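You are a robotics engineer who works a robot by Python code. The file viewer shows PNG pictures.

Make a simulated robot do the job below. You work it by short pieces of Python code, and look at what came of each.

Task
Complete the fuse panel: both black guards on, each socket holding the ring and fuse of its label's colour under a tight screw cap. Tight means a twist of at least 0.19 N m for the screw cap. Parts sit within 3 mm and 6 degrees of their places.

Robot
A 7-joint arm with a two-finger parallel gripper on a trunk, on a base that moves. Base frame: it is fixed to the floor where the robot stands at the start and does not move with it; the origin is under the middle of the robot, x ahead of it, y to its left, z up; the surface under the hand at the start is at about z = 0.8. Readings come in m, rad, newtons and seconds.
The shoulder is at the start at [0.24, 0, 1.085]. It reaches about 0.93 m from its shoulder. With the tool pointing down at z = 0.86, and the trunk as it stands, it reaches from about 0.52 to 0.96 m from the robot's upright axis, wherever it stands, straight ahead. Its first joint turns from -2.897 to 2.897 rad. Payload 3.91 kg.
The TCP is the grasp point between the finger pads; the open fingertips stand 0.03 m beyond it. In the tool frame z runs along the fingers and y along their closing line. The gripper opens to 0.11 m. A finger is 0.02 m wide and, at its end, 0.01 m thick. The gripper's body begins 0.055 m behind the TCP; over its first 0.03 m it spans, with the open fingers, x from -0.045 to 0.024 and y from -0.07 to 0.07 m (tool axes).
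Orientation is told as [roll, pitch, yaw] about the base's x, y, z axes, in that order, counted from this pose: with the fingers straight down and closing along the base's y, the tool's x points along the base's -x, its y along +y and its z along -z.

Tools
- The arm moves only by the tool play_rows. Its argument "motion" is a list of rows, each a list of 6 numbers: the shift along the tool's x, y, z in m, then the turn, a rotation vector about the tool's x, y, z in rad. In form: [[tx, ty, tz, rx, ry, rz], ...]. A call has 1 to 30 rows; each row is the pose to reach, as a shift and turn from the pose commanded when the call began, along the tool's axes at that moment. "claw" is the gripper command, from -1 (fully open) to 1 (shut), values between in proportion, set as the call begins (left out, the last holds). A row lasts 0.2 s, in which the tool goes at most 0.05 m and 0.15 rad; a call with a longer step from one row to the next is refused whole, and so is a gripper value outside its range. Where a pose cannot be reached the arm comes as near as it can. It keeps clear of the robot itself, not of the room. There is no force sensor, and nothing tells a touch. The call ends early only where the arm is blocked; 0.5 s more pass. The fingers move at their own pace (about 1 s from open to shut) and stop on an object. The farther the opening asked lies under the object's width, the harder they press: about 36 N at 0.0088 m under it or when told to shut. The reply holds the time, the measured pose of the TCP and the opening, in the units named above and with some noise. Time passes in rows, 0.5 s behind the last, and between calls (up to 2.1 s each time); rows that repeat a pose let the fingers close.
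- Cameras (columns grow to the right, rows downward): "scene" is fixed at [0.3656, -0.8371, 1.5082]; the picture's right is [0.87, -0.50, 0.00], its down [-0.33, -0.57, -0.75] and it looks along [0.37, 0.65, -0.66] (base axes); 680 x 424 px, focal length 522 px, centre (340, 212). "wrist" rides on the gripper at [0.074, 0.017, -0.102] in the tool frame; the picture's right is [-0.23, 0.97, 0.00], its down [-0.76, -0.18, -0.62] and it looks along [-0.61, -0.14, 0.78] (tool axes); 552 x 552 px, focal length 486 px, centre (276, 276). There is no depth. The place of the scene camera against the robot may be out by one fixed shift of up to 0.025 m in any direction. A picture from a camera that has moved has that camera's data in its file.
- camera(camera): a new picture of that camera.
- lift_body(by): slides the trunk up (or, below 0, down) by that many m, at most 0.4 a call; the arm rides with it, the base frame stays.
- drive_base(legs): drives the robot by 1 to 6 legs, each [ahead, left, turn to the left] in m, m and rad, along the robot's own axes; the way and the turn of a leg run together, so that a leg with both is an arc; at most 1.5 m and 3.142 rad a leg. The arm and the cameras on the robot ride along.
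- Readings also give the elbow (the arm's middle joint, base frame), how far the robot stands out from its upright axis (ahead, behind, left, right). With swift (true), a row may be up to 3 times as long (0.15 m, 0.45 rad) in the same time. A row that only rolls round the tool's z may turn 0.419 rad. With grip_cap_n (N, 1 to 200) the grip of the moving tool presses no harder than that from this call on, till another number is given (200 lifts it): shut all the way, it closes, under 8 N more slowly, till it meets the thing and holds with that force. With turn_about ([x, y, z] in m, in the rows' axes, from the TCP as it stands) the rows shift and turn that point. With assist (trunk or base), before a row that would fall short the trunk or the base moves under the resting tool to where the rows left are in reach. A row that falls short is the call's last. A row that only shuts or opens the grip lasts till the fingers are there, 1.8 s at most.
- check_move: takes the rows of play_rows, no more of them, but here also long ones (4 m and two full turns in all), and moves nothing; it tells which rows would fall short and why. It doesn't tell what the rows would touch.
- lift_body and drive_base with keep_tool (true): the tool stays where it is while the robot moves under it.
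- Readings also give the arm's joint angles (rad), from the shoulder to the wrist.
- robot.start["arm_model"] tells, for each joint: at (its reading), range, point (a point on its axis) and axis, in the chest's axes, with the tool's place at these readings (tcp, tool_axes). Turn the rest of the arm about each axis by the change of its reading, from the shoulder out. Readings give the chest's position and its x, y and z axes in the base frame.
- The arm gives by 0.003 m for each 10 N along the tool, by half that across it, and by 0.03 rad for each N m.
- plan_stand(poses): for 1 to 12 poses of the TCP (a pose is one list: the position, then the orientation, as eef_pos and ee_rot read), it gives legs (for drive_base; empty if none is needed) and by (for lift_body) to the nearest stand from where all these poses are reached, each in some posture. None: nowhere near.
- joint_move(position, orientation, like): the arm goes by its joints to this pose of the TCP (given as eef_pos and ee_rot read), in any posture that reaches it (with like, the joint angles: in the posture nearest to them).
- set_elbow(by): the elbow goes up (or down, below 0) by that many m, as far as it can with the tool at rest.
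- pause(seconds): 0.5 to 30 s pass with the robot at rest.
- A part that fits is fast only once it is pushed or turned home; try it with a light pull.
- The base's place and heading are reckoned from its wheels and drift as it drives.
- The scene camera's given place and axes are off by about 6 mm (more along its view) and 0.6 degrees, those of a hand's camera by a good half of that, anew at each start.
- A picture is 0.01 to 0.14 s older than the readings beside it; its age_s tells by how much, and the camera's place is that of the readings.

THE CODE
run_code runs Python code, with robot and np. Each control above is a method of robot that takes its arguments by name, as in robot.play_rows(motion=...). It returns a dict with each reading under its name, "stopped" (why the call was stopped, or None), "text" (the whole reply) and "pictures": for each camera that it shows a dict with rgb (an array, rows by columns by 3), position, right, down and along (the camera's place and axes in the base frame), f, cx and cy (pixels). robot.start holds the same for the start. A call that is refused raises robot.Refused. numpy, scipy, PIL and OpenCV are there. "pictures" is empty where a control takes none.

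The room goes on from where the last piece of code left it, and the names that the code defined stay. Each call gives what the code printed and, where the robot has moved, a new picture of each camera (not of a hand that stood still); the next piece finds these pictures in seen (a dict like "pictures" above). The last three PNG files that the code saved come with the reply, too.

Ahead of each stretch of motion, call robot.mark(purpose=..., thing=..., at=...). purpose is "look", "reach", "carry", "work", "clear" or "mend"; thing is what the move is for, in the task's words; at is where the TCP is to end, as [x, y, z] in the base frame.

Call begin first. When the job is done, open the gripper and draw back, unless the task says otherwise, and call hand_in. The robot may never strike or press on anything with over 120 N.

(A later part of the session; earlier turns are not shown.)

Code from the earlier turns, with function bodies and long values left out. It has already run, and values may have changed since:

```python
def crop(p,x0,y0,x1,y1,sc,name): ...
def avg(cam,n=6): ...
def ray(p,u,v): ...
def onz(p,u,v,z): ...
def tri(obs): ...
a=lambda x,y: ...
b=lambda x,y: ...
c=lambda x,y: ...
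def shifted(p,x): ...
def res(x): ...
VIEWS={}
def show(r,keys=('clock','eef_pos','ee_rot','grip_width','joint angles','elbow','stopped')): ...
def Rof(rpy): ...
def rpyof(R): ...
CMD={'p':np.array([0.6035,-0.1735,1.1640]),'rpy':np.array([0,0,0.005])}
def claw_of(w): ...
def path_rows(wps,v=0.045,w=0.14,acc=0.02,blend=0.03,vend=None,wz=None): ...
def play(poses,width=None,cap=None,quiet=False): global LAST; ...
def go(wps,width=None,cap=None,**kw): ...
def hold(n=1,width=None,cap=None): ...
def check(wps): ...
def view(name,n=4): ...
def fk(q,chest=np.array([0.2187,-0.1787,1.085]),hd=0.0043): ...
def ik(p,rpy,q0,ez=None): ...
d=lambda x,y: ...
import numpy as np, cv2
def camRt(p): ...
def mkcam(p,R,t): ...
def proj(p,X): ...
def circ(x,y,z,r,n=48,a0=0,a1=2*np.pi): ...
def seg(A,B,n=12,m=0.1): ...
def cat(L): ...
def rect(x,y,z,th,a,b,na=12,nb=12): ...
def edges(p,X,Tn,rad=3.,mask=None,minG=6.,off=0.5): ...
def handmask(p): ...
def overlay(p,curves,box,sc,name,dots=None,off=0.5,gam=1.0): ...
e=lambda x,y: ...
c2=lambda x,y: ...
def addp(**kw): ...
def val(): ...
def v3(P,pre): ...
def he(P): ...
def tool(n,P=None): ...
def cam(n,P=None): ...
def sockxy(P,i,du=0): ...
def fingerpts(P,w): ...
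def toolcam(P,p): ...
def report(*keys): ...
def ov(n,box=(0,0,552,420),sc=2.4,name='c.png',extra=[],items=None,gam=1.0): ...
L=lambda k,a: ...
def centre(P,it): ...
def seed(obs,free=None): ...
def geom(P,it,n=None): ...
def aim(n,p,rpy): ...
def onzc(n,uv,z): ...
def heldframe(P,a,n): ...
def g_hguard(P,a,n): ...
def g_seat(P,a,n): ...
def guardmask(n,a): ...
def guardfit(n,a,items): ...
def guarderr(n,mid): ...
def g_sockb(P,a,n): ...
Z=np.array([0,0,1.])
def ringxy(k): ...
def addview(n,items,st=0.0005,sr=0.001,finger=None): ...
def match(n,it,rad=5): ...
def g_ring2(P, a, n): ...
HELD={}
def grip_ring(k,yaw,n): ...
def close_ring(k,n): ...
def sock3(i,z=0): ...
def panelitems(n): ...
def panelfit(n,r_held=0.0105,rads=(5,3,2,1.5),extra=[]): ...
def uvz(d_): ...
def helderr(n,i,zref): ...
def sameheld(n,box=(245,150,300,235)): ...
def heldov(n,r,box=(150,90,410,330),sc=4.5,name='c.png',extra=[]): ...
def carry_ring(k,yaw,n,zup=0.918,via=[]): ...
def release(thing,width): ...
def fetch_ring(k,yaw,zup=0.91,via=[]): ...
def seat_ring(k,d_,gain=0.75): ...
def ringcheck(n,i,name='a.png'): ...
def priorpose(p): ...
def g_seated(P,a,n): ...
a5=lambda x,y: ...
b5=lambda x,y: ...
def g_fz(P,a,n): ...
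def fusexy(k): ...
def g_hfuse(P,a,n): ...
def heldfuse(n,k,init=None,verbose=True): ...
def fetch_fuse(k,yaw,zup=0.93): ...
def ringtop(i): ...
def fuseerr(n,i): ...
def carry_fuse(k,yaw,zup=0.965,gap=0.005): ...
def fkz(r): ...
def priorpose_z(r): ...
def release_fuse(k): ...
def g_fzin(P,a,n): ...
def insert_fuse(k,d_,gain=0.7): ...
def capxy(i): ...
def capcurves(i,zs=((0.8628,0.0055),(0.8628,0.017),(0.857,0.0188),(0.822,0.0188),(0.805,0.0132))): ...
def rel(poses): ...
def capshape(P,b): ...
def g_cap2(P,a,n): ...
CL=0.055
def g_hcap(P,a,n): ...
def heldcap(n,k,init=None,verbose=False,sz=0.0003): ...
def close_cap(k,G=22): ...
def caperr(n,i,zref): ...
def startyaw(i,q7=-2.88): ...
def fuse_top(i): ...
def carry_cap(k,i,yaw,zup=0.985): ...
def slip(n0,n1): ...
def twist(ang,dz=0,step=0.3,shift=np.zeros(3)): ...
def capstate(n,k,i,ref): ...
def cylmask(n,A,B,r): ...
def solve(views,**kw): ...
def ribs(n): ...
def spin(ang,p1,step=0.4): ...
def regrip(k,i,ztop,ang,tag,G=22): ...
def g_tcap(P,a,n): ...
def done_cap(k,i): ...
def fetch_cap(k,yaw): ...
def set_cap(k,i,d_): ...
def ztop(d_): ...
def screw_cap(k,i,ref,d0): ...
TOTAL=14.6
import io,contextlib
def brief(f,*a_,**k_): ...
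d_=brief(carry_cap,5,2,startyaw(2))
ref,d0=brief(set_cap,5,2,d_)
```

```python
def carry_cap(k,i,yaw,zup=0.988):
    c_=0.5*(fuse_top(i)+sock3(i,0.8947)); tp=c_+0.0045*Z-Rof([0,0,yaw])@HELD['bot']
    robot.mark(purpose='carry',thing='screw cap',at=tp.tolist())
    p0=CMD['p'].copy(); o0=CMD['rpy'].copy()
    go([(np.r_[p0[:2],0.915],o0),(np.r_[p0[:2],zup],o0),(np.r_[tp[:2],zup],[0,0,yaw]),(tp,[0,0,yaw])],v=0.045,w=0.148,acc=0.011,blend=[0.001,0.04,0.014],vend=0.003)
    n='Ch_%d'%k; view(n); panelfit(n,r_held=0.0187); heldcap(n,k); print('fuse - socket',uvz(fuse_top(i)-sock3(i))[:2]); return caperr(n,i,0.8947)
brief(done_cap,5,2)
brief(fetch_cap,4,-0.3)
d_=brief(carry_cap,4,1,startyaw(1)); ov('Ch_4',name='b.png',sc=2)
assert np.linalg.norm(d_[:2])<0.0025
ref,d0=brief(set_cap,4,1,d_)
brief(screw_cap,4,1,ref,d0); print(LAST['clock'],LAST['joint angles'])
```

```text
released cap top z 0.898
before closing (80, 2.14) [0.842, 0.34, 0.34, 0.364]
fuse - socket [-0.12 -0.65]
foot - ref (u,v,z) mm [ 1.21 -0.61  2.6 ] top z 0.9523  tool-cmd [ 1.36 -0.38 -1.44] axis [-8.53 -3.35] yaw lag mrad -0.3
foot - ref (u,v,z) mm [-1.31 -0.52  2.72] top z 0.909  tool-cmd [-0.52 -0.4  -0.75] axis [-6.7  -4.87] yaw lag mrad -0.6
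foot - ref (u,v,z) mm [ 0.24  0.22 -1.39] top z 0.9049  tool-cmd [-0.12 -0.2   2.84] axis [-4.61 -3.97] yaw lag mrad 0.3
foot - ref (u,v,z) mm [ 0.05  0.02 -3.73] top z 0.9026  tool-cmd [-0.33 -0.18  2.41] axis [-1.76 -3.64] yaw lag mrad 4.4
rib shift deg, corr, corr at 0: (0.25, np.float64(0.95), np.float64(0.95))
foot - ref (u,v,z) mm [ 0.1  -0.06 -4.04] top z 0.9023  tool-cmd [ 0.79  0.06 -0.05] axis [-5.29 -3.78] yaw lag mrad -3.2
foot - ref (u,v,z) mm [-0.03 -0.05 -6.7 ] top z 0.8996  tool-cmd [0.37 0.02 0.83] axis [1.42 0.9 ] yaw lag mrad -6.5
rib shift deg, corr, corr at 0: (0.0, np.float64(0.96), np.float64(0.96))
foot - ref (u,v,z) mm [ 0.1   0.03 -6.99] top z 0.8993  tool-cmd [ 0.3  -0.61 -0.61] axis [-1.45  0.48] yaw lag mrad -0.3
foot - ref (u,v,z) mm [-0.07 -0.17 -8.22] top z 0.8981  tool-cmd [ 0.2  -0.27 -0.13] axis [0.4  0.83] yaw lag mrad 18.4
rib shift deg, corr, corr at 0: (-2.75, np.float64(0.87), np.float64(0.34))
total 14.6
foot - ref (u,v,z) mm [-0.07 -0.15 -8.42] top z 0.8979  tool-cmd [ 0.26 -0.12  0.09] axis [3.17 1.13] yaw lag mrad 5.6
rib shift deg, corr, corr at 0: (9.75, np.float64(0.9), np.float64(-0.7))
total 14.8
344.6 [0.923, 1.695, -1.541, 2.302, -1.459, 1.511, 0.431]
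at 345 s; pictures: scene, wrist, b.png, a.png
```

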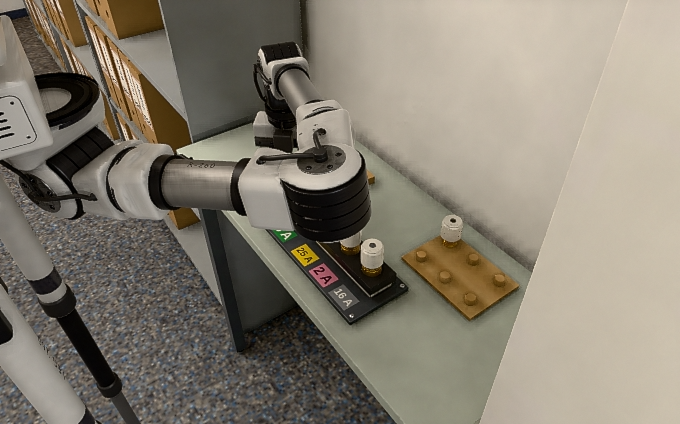

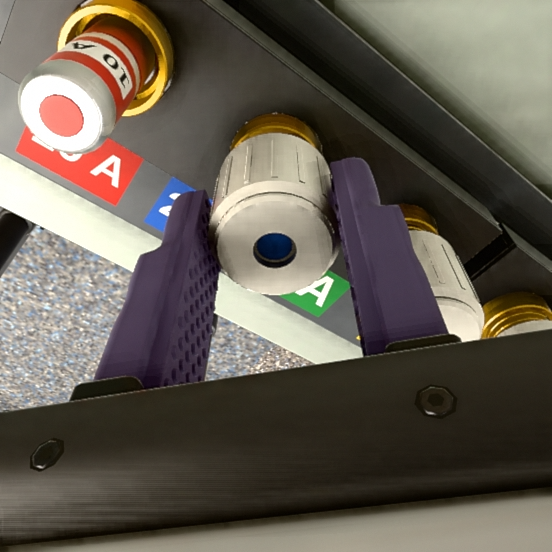

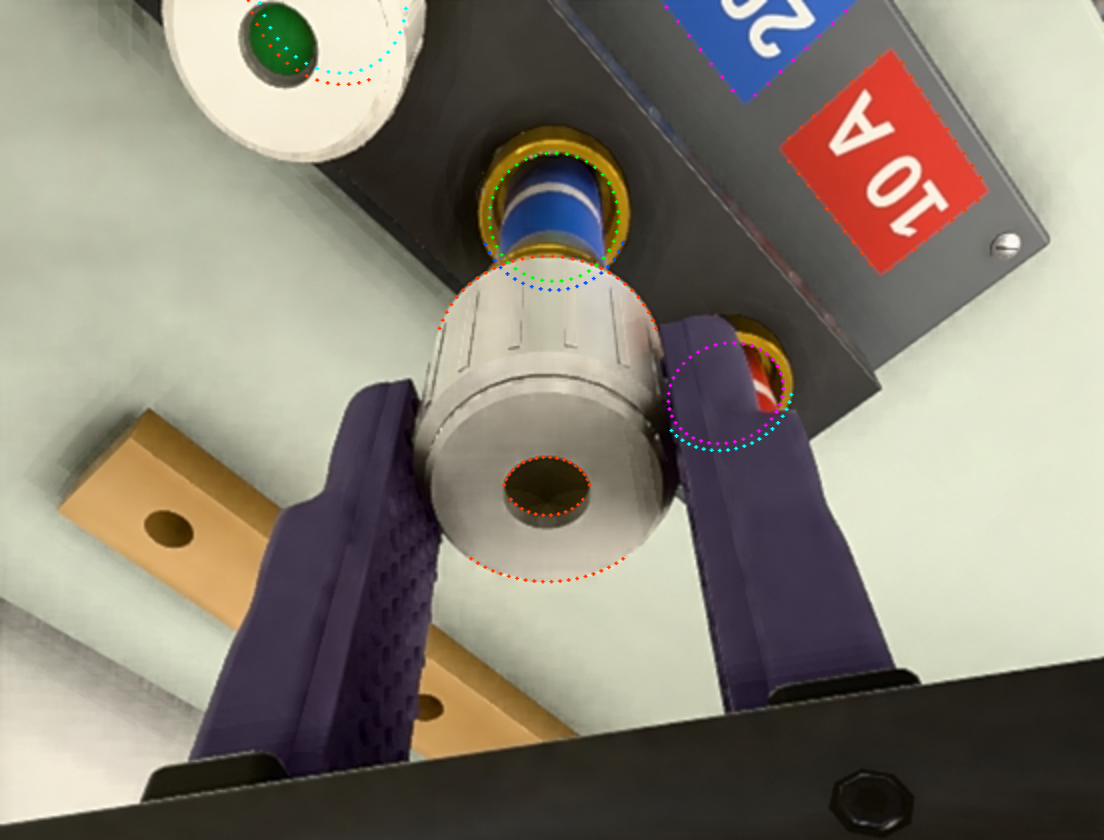

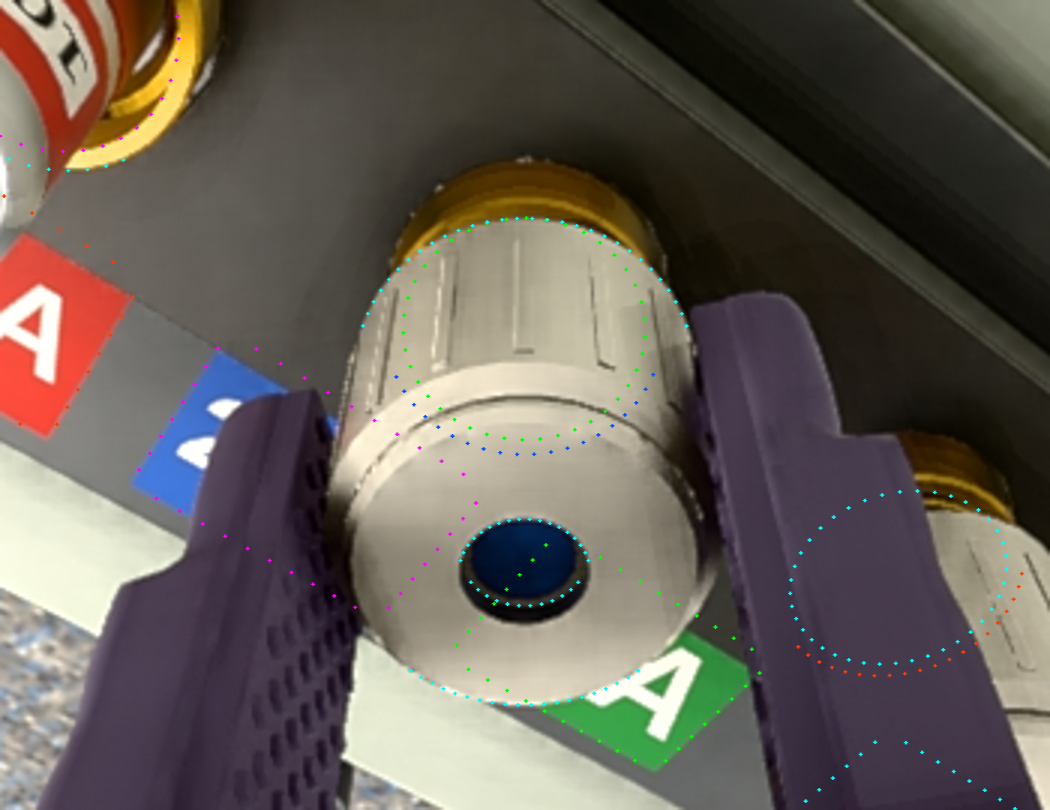

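```python
brief(done_cap,4,1)
brief(fetch_cap,3,-0.25)
d_=brief(carry_cap,3,0,startyaw(0)); ov('Ch_3',name='b.png',sc=2)
assert np.linalg.norm(d_[:2])<0.0025
ref,d0=brief(set_cap,3,0,d_)
brief(screw_cap,3,0,ref,d0); print(LAST['clock'],LAST['joint angles'],CMD)
```

```text
released cap top z 0.8982
before closing (80, 2.56) [0.836, 0.34, 0.34, 0.36]
fuse - socket [-0.1   0.57]
foot - ref (u,v,z) mm [-1.36  0.38  3.79] top z 0.9535  tool-cmd [-1.22  0.07 -0.62] axis [-0.52 -5.9 ] yaw lag mrad -1.8
foot - ref (u,v,z) mm [ 1.09 -0.04  2.26] top z 0.9086  tool-cmd [ 0.37 -0.22 -1.04] axis [-0.62 -7.9 ] yaw lag mrad -0.3
foot - ref (u,v,z) mm [ 0.2   0.18 -0.23] top z 0.9061  tool-cmd [ 0.55 -0.12  3.86] axis [-1.28 -0.91] yaw lag mrad -0.0
foot - ref (u,v,z) mm [ 0.08  0.14 -4.03] top z 0.9023  tool-cmd [ 0.28 -0.17  2.59] axis [-1.3  -4.11] yaw lag mrad 2.5
rib shift deg, corr, corr at 0: (1.0, np.float64(0.95), np.float64(0.85))
foot - ref (u,v,z) mm [ 0.06  0.06 -3.79] top z 0.9025  tool-cmd [0.78 0.31 0.08] axis [-3.02 -3.06] yaw lag mrad 2.9
foot - ref (u,v,z) mm [ 0.    0.27 -7.47] top z 0.8988  tool-cmd [0.6  0.38 0.37] axis [-1.15 -0.59] yaw lag mrad 0.2
rib shift deg, corr, corr at 0: (1.0, np.float64(0.93), np.float64(0.86))
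foot - ref (u,v,z) mm [ 0.15  0.27 -7.33] top z 0.899  tool-cmd [ 0.57 -0.   -0.58] axis [-2.89 -2.73] yaw lag mrad 3.1
foot - ref (u,v,z) mm [-0.17 -0.14 -9.07] top z 0.8972  tool-cmd [ 0.16  0.13 -0.63] axis [3.39 4.93] yaw lag mrad 13.9
rib shift deg, corr, corr at 0: (-5.5, np.float64(0.91), np.float64(-0.13))
total 14.6
foot - ref (u,v,z) mm [-0.16 -0.13 -8.97] top z 0.8973  tool-cmd [-0.14 -0.56 -0.46] axis [4.85 4.3 ] yaw lag mrad 4.8
rib shift deg, corr, corr at 0: (9.5, np.float64(0.92), np.float64(-0.6))
total 14.8
381.2 [0.747, 1.7, -1.546, 2.262, -1.454, 1.506, 0.426] {'p': array([ 0.6592, -0.0356,  0.9048]), 'rpy': array([ 0.    ,  0.    , -2.0549])}
at 381 s; pictures: scene, wrist, b.png, a.png
```

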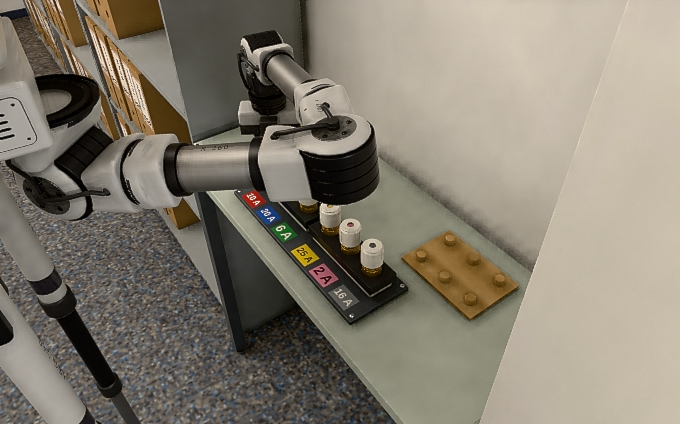

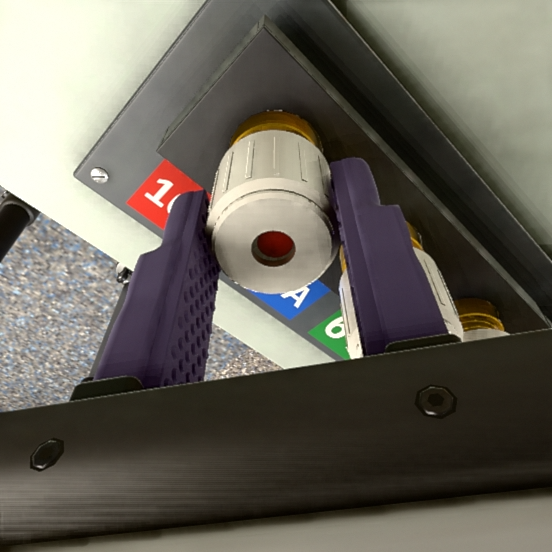

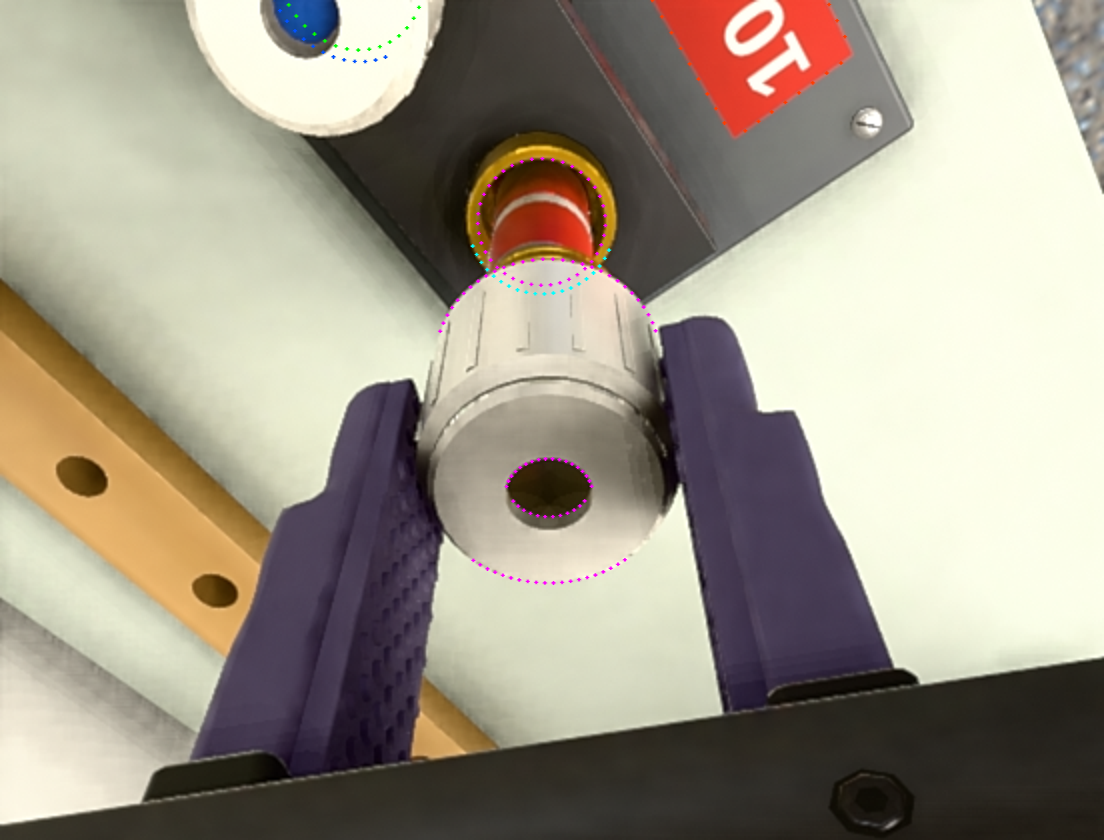

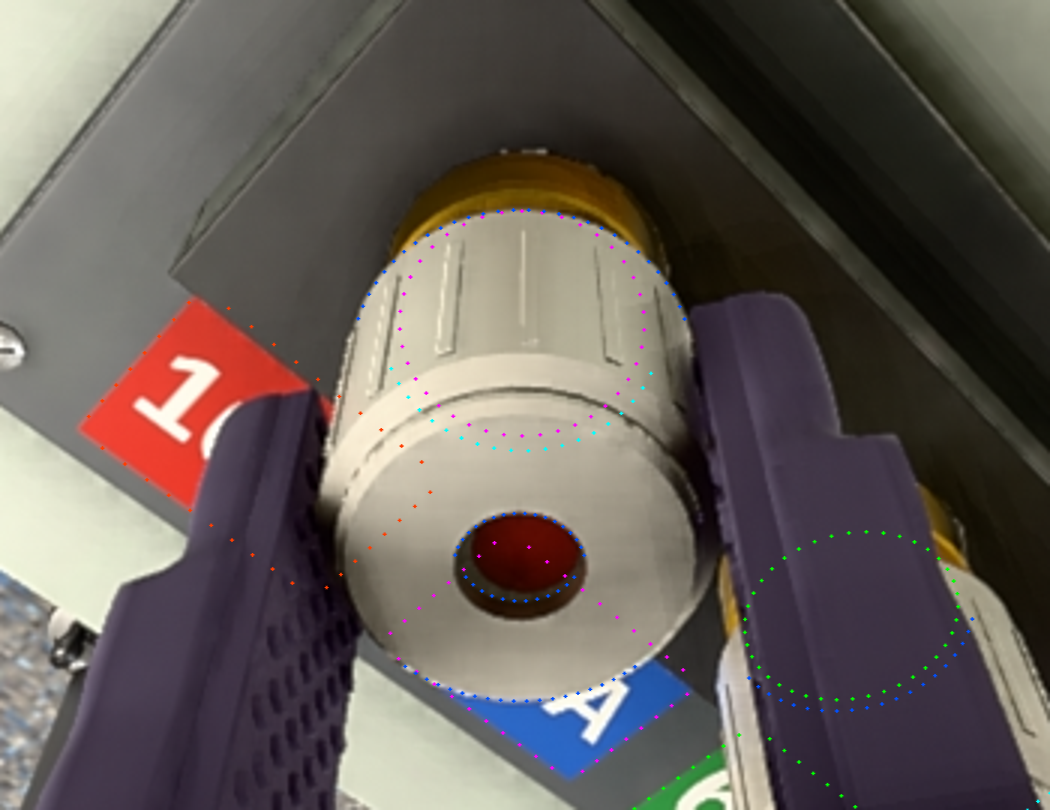

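```python
brief(done_cap,3,0)
robot.mark(purpose='clear',thing='screw cap',at=[0.645,-0.04,1.12])
play([np.r_[CMD['p'][:2],z,CMD['rpy']] for z in(0.915,0.937,0.965)])
go([([0.645,-0.04,1.12],[0,0,-1.45])],width=0.11,v=0.045,w=0.148,acc=0.02)
n='End'; view(n); panelfit(n,r_held=0)
crop(VIEWS[n],60,40,460,400,3,'c.png')
S3=avg('scene',5); crop(S3,220,130,430,335,5.5,'a.png')
P=val(); print({i:round(P['ztight%d'%i],4) for i in range(6)})
# guards and caps against their places, in the scene picture and in the wrist picture
cur=[rect(*sockxy(P,j),P['zc']-0.0093,P['th']+np.pi/2,P['gL'],P['gW'],30,10)[0] for j in(1,4)]+[circ(*sockxy(P,i),0.898,0.0157,24)[0] for i in range(6)]
overlay(cam(n),cur,(130,60,400,400),3.4,'b.png')
```

```text
released cap top z 0.8982
t 383.0 n 3 cmd [ 0.6592 -0.0356  0.965 ] err mm [ 0.6  0.5 -0.5] mrad [ 1.  3. -5.] w 0.053 q [0.756, 1.77, -1.405, 2.232, -1.311, 1.576, 0.417] stop None
t 384.6 n 6 cmd [ 0.645 -0.04   1.12 ] err mm [ 0.3  0.2 -0.1] mrad [ 4. -1.  2.] w 0.1101 q [0.745, 1.909, -1.054, 2.063, -1.012, 1.826, -0.206] stop None
End n 205 med 0.08 dt [ 0.03  0.21 -0.15] dr [ 0.5 -0.1 -0. ]
{0: np.float64(0.8982), 1: np.float64(0.8982), 2: np.float64(0.898), 3: np.float64(0.898), 4: np.float64(0.8981), 5: np.float64(0.898)}
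at 385 s; pictures: scene, wrist, c.png, a.png, b.png
```

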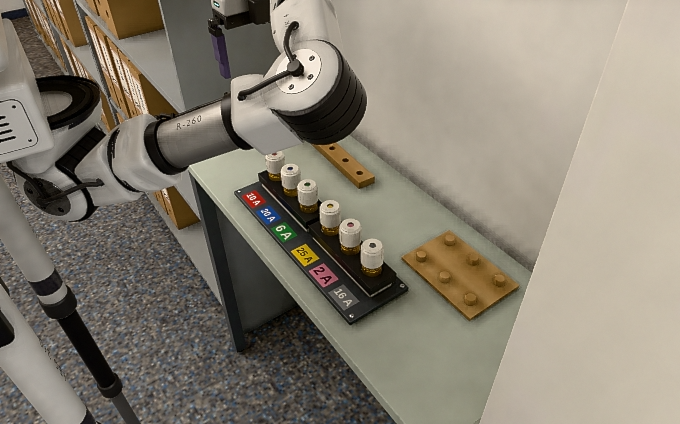

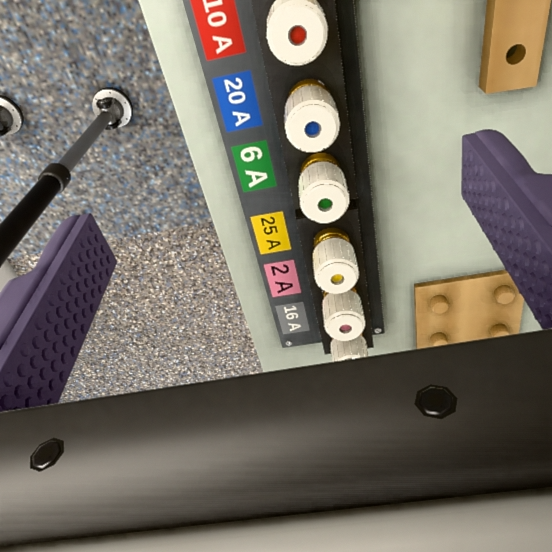

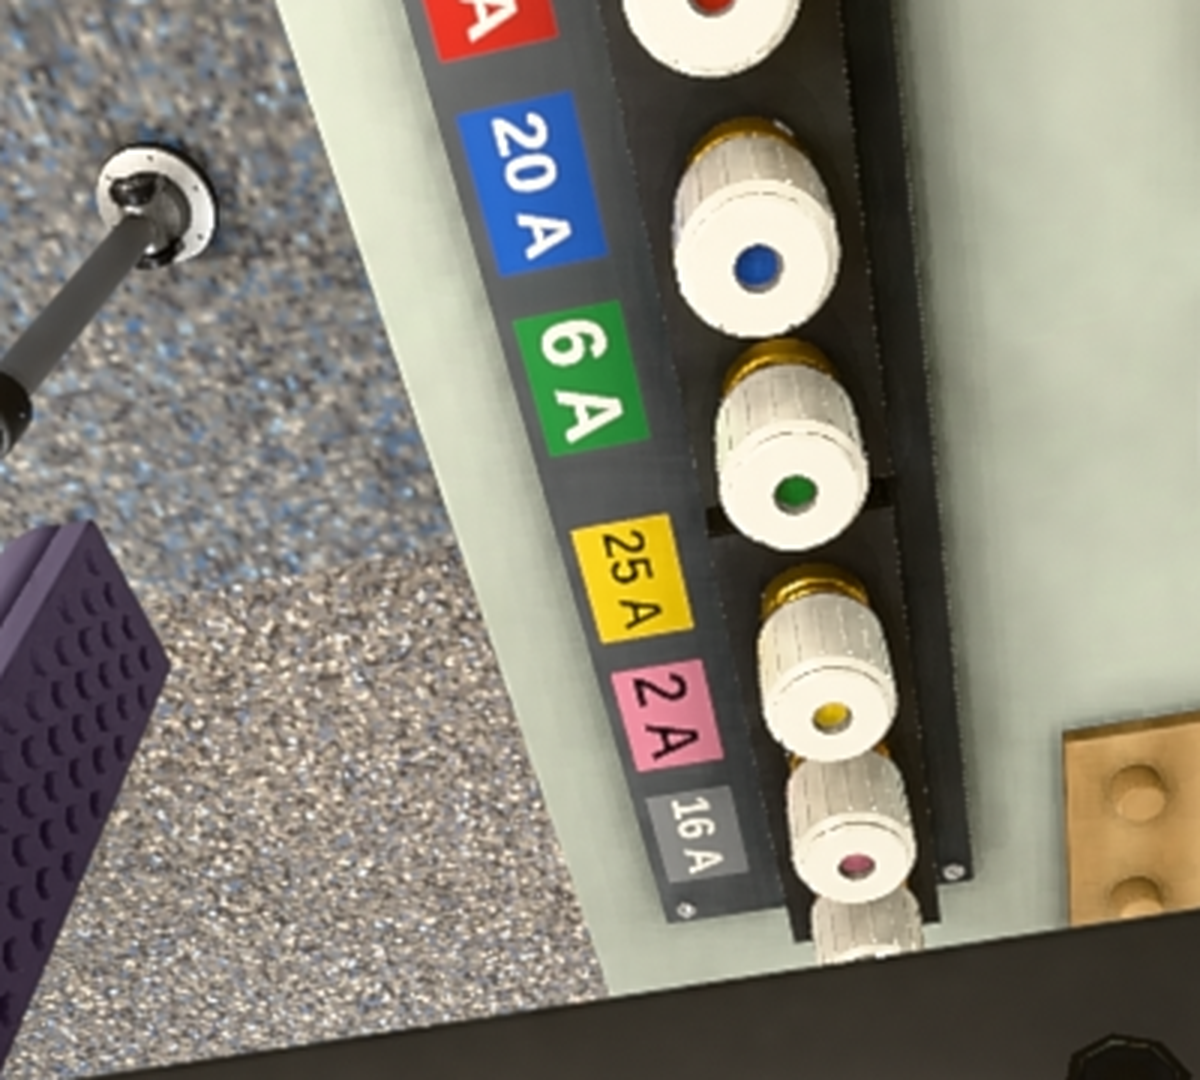

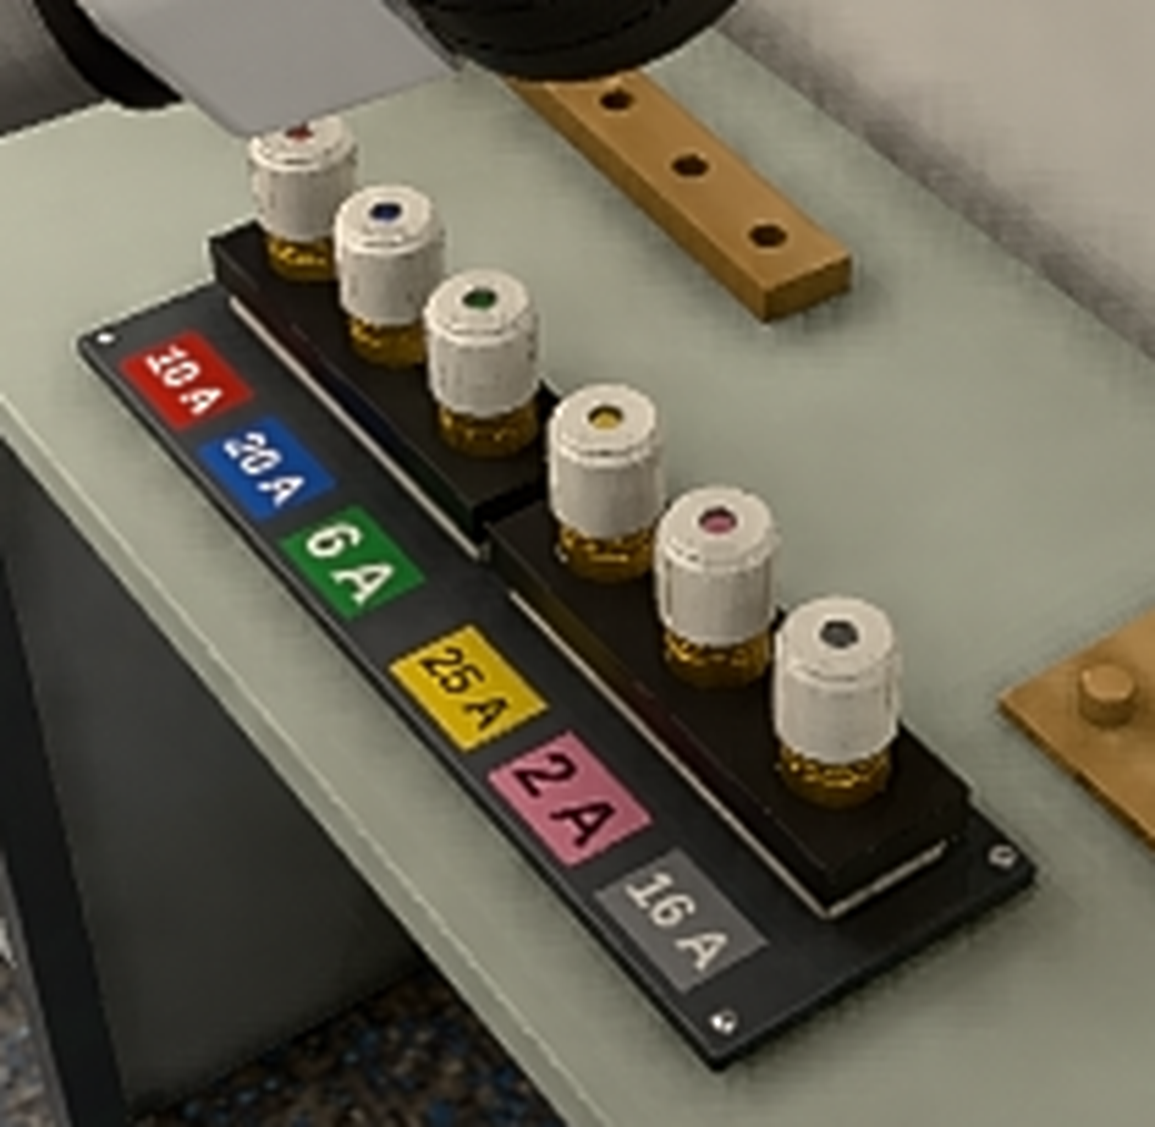

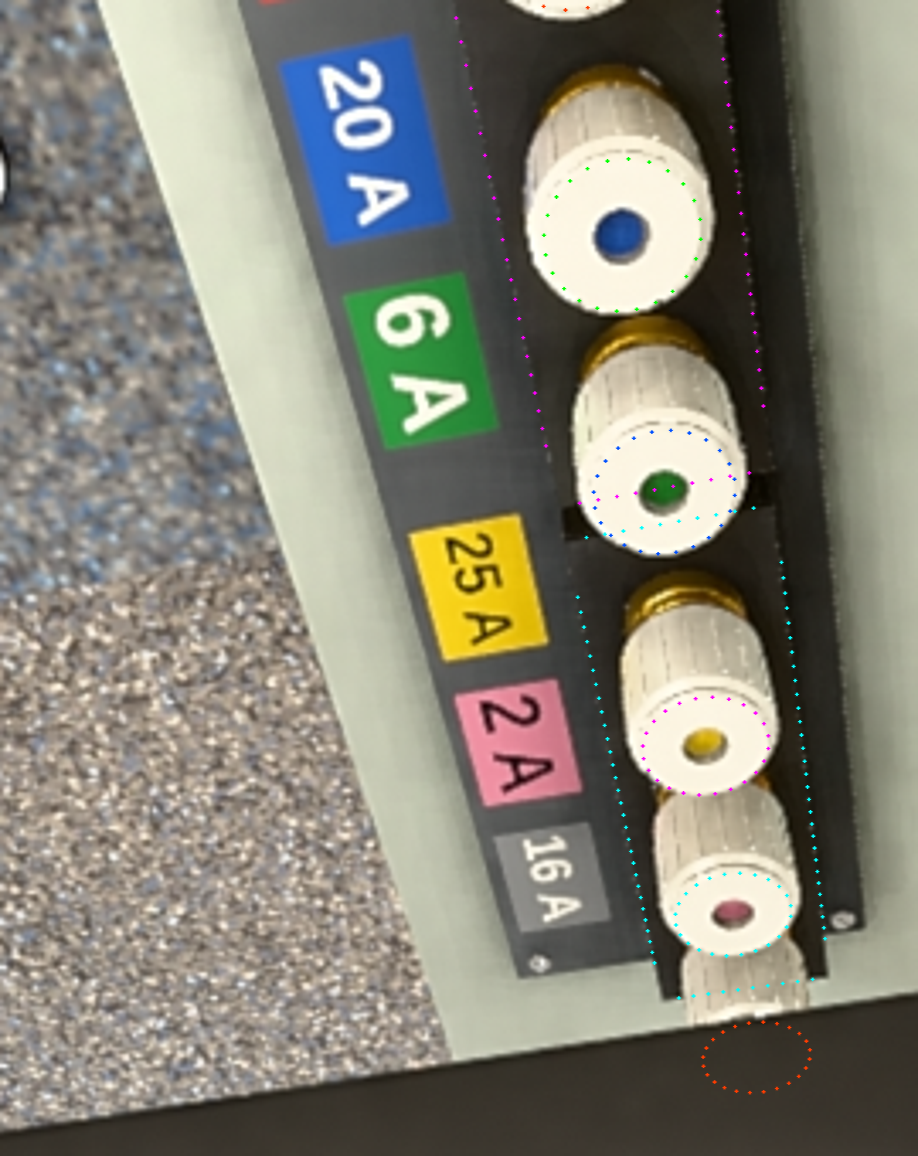

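Request:
hand_in()

```text
Handed in.
```

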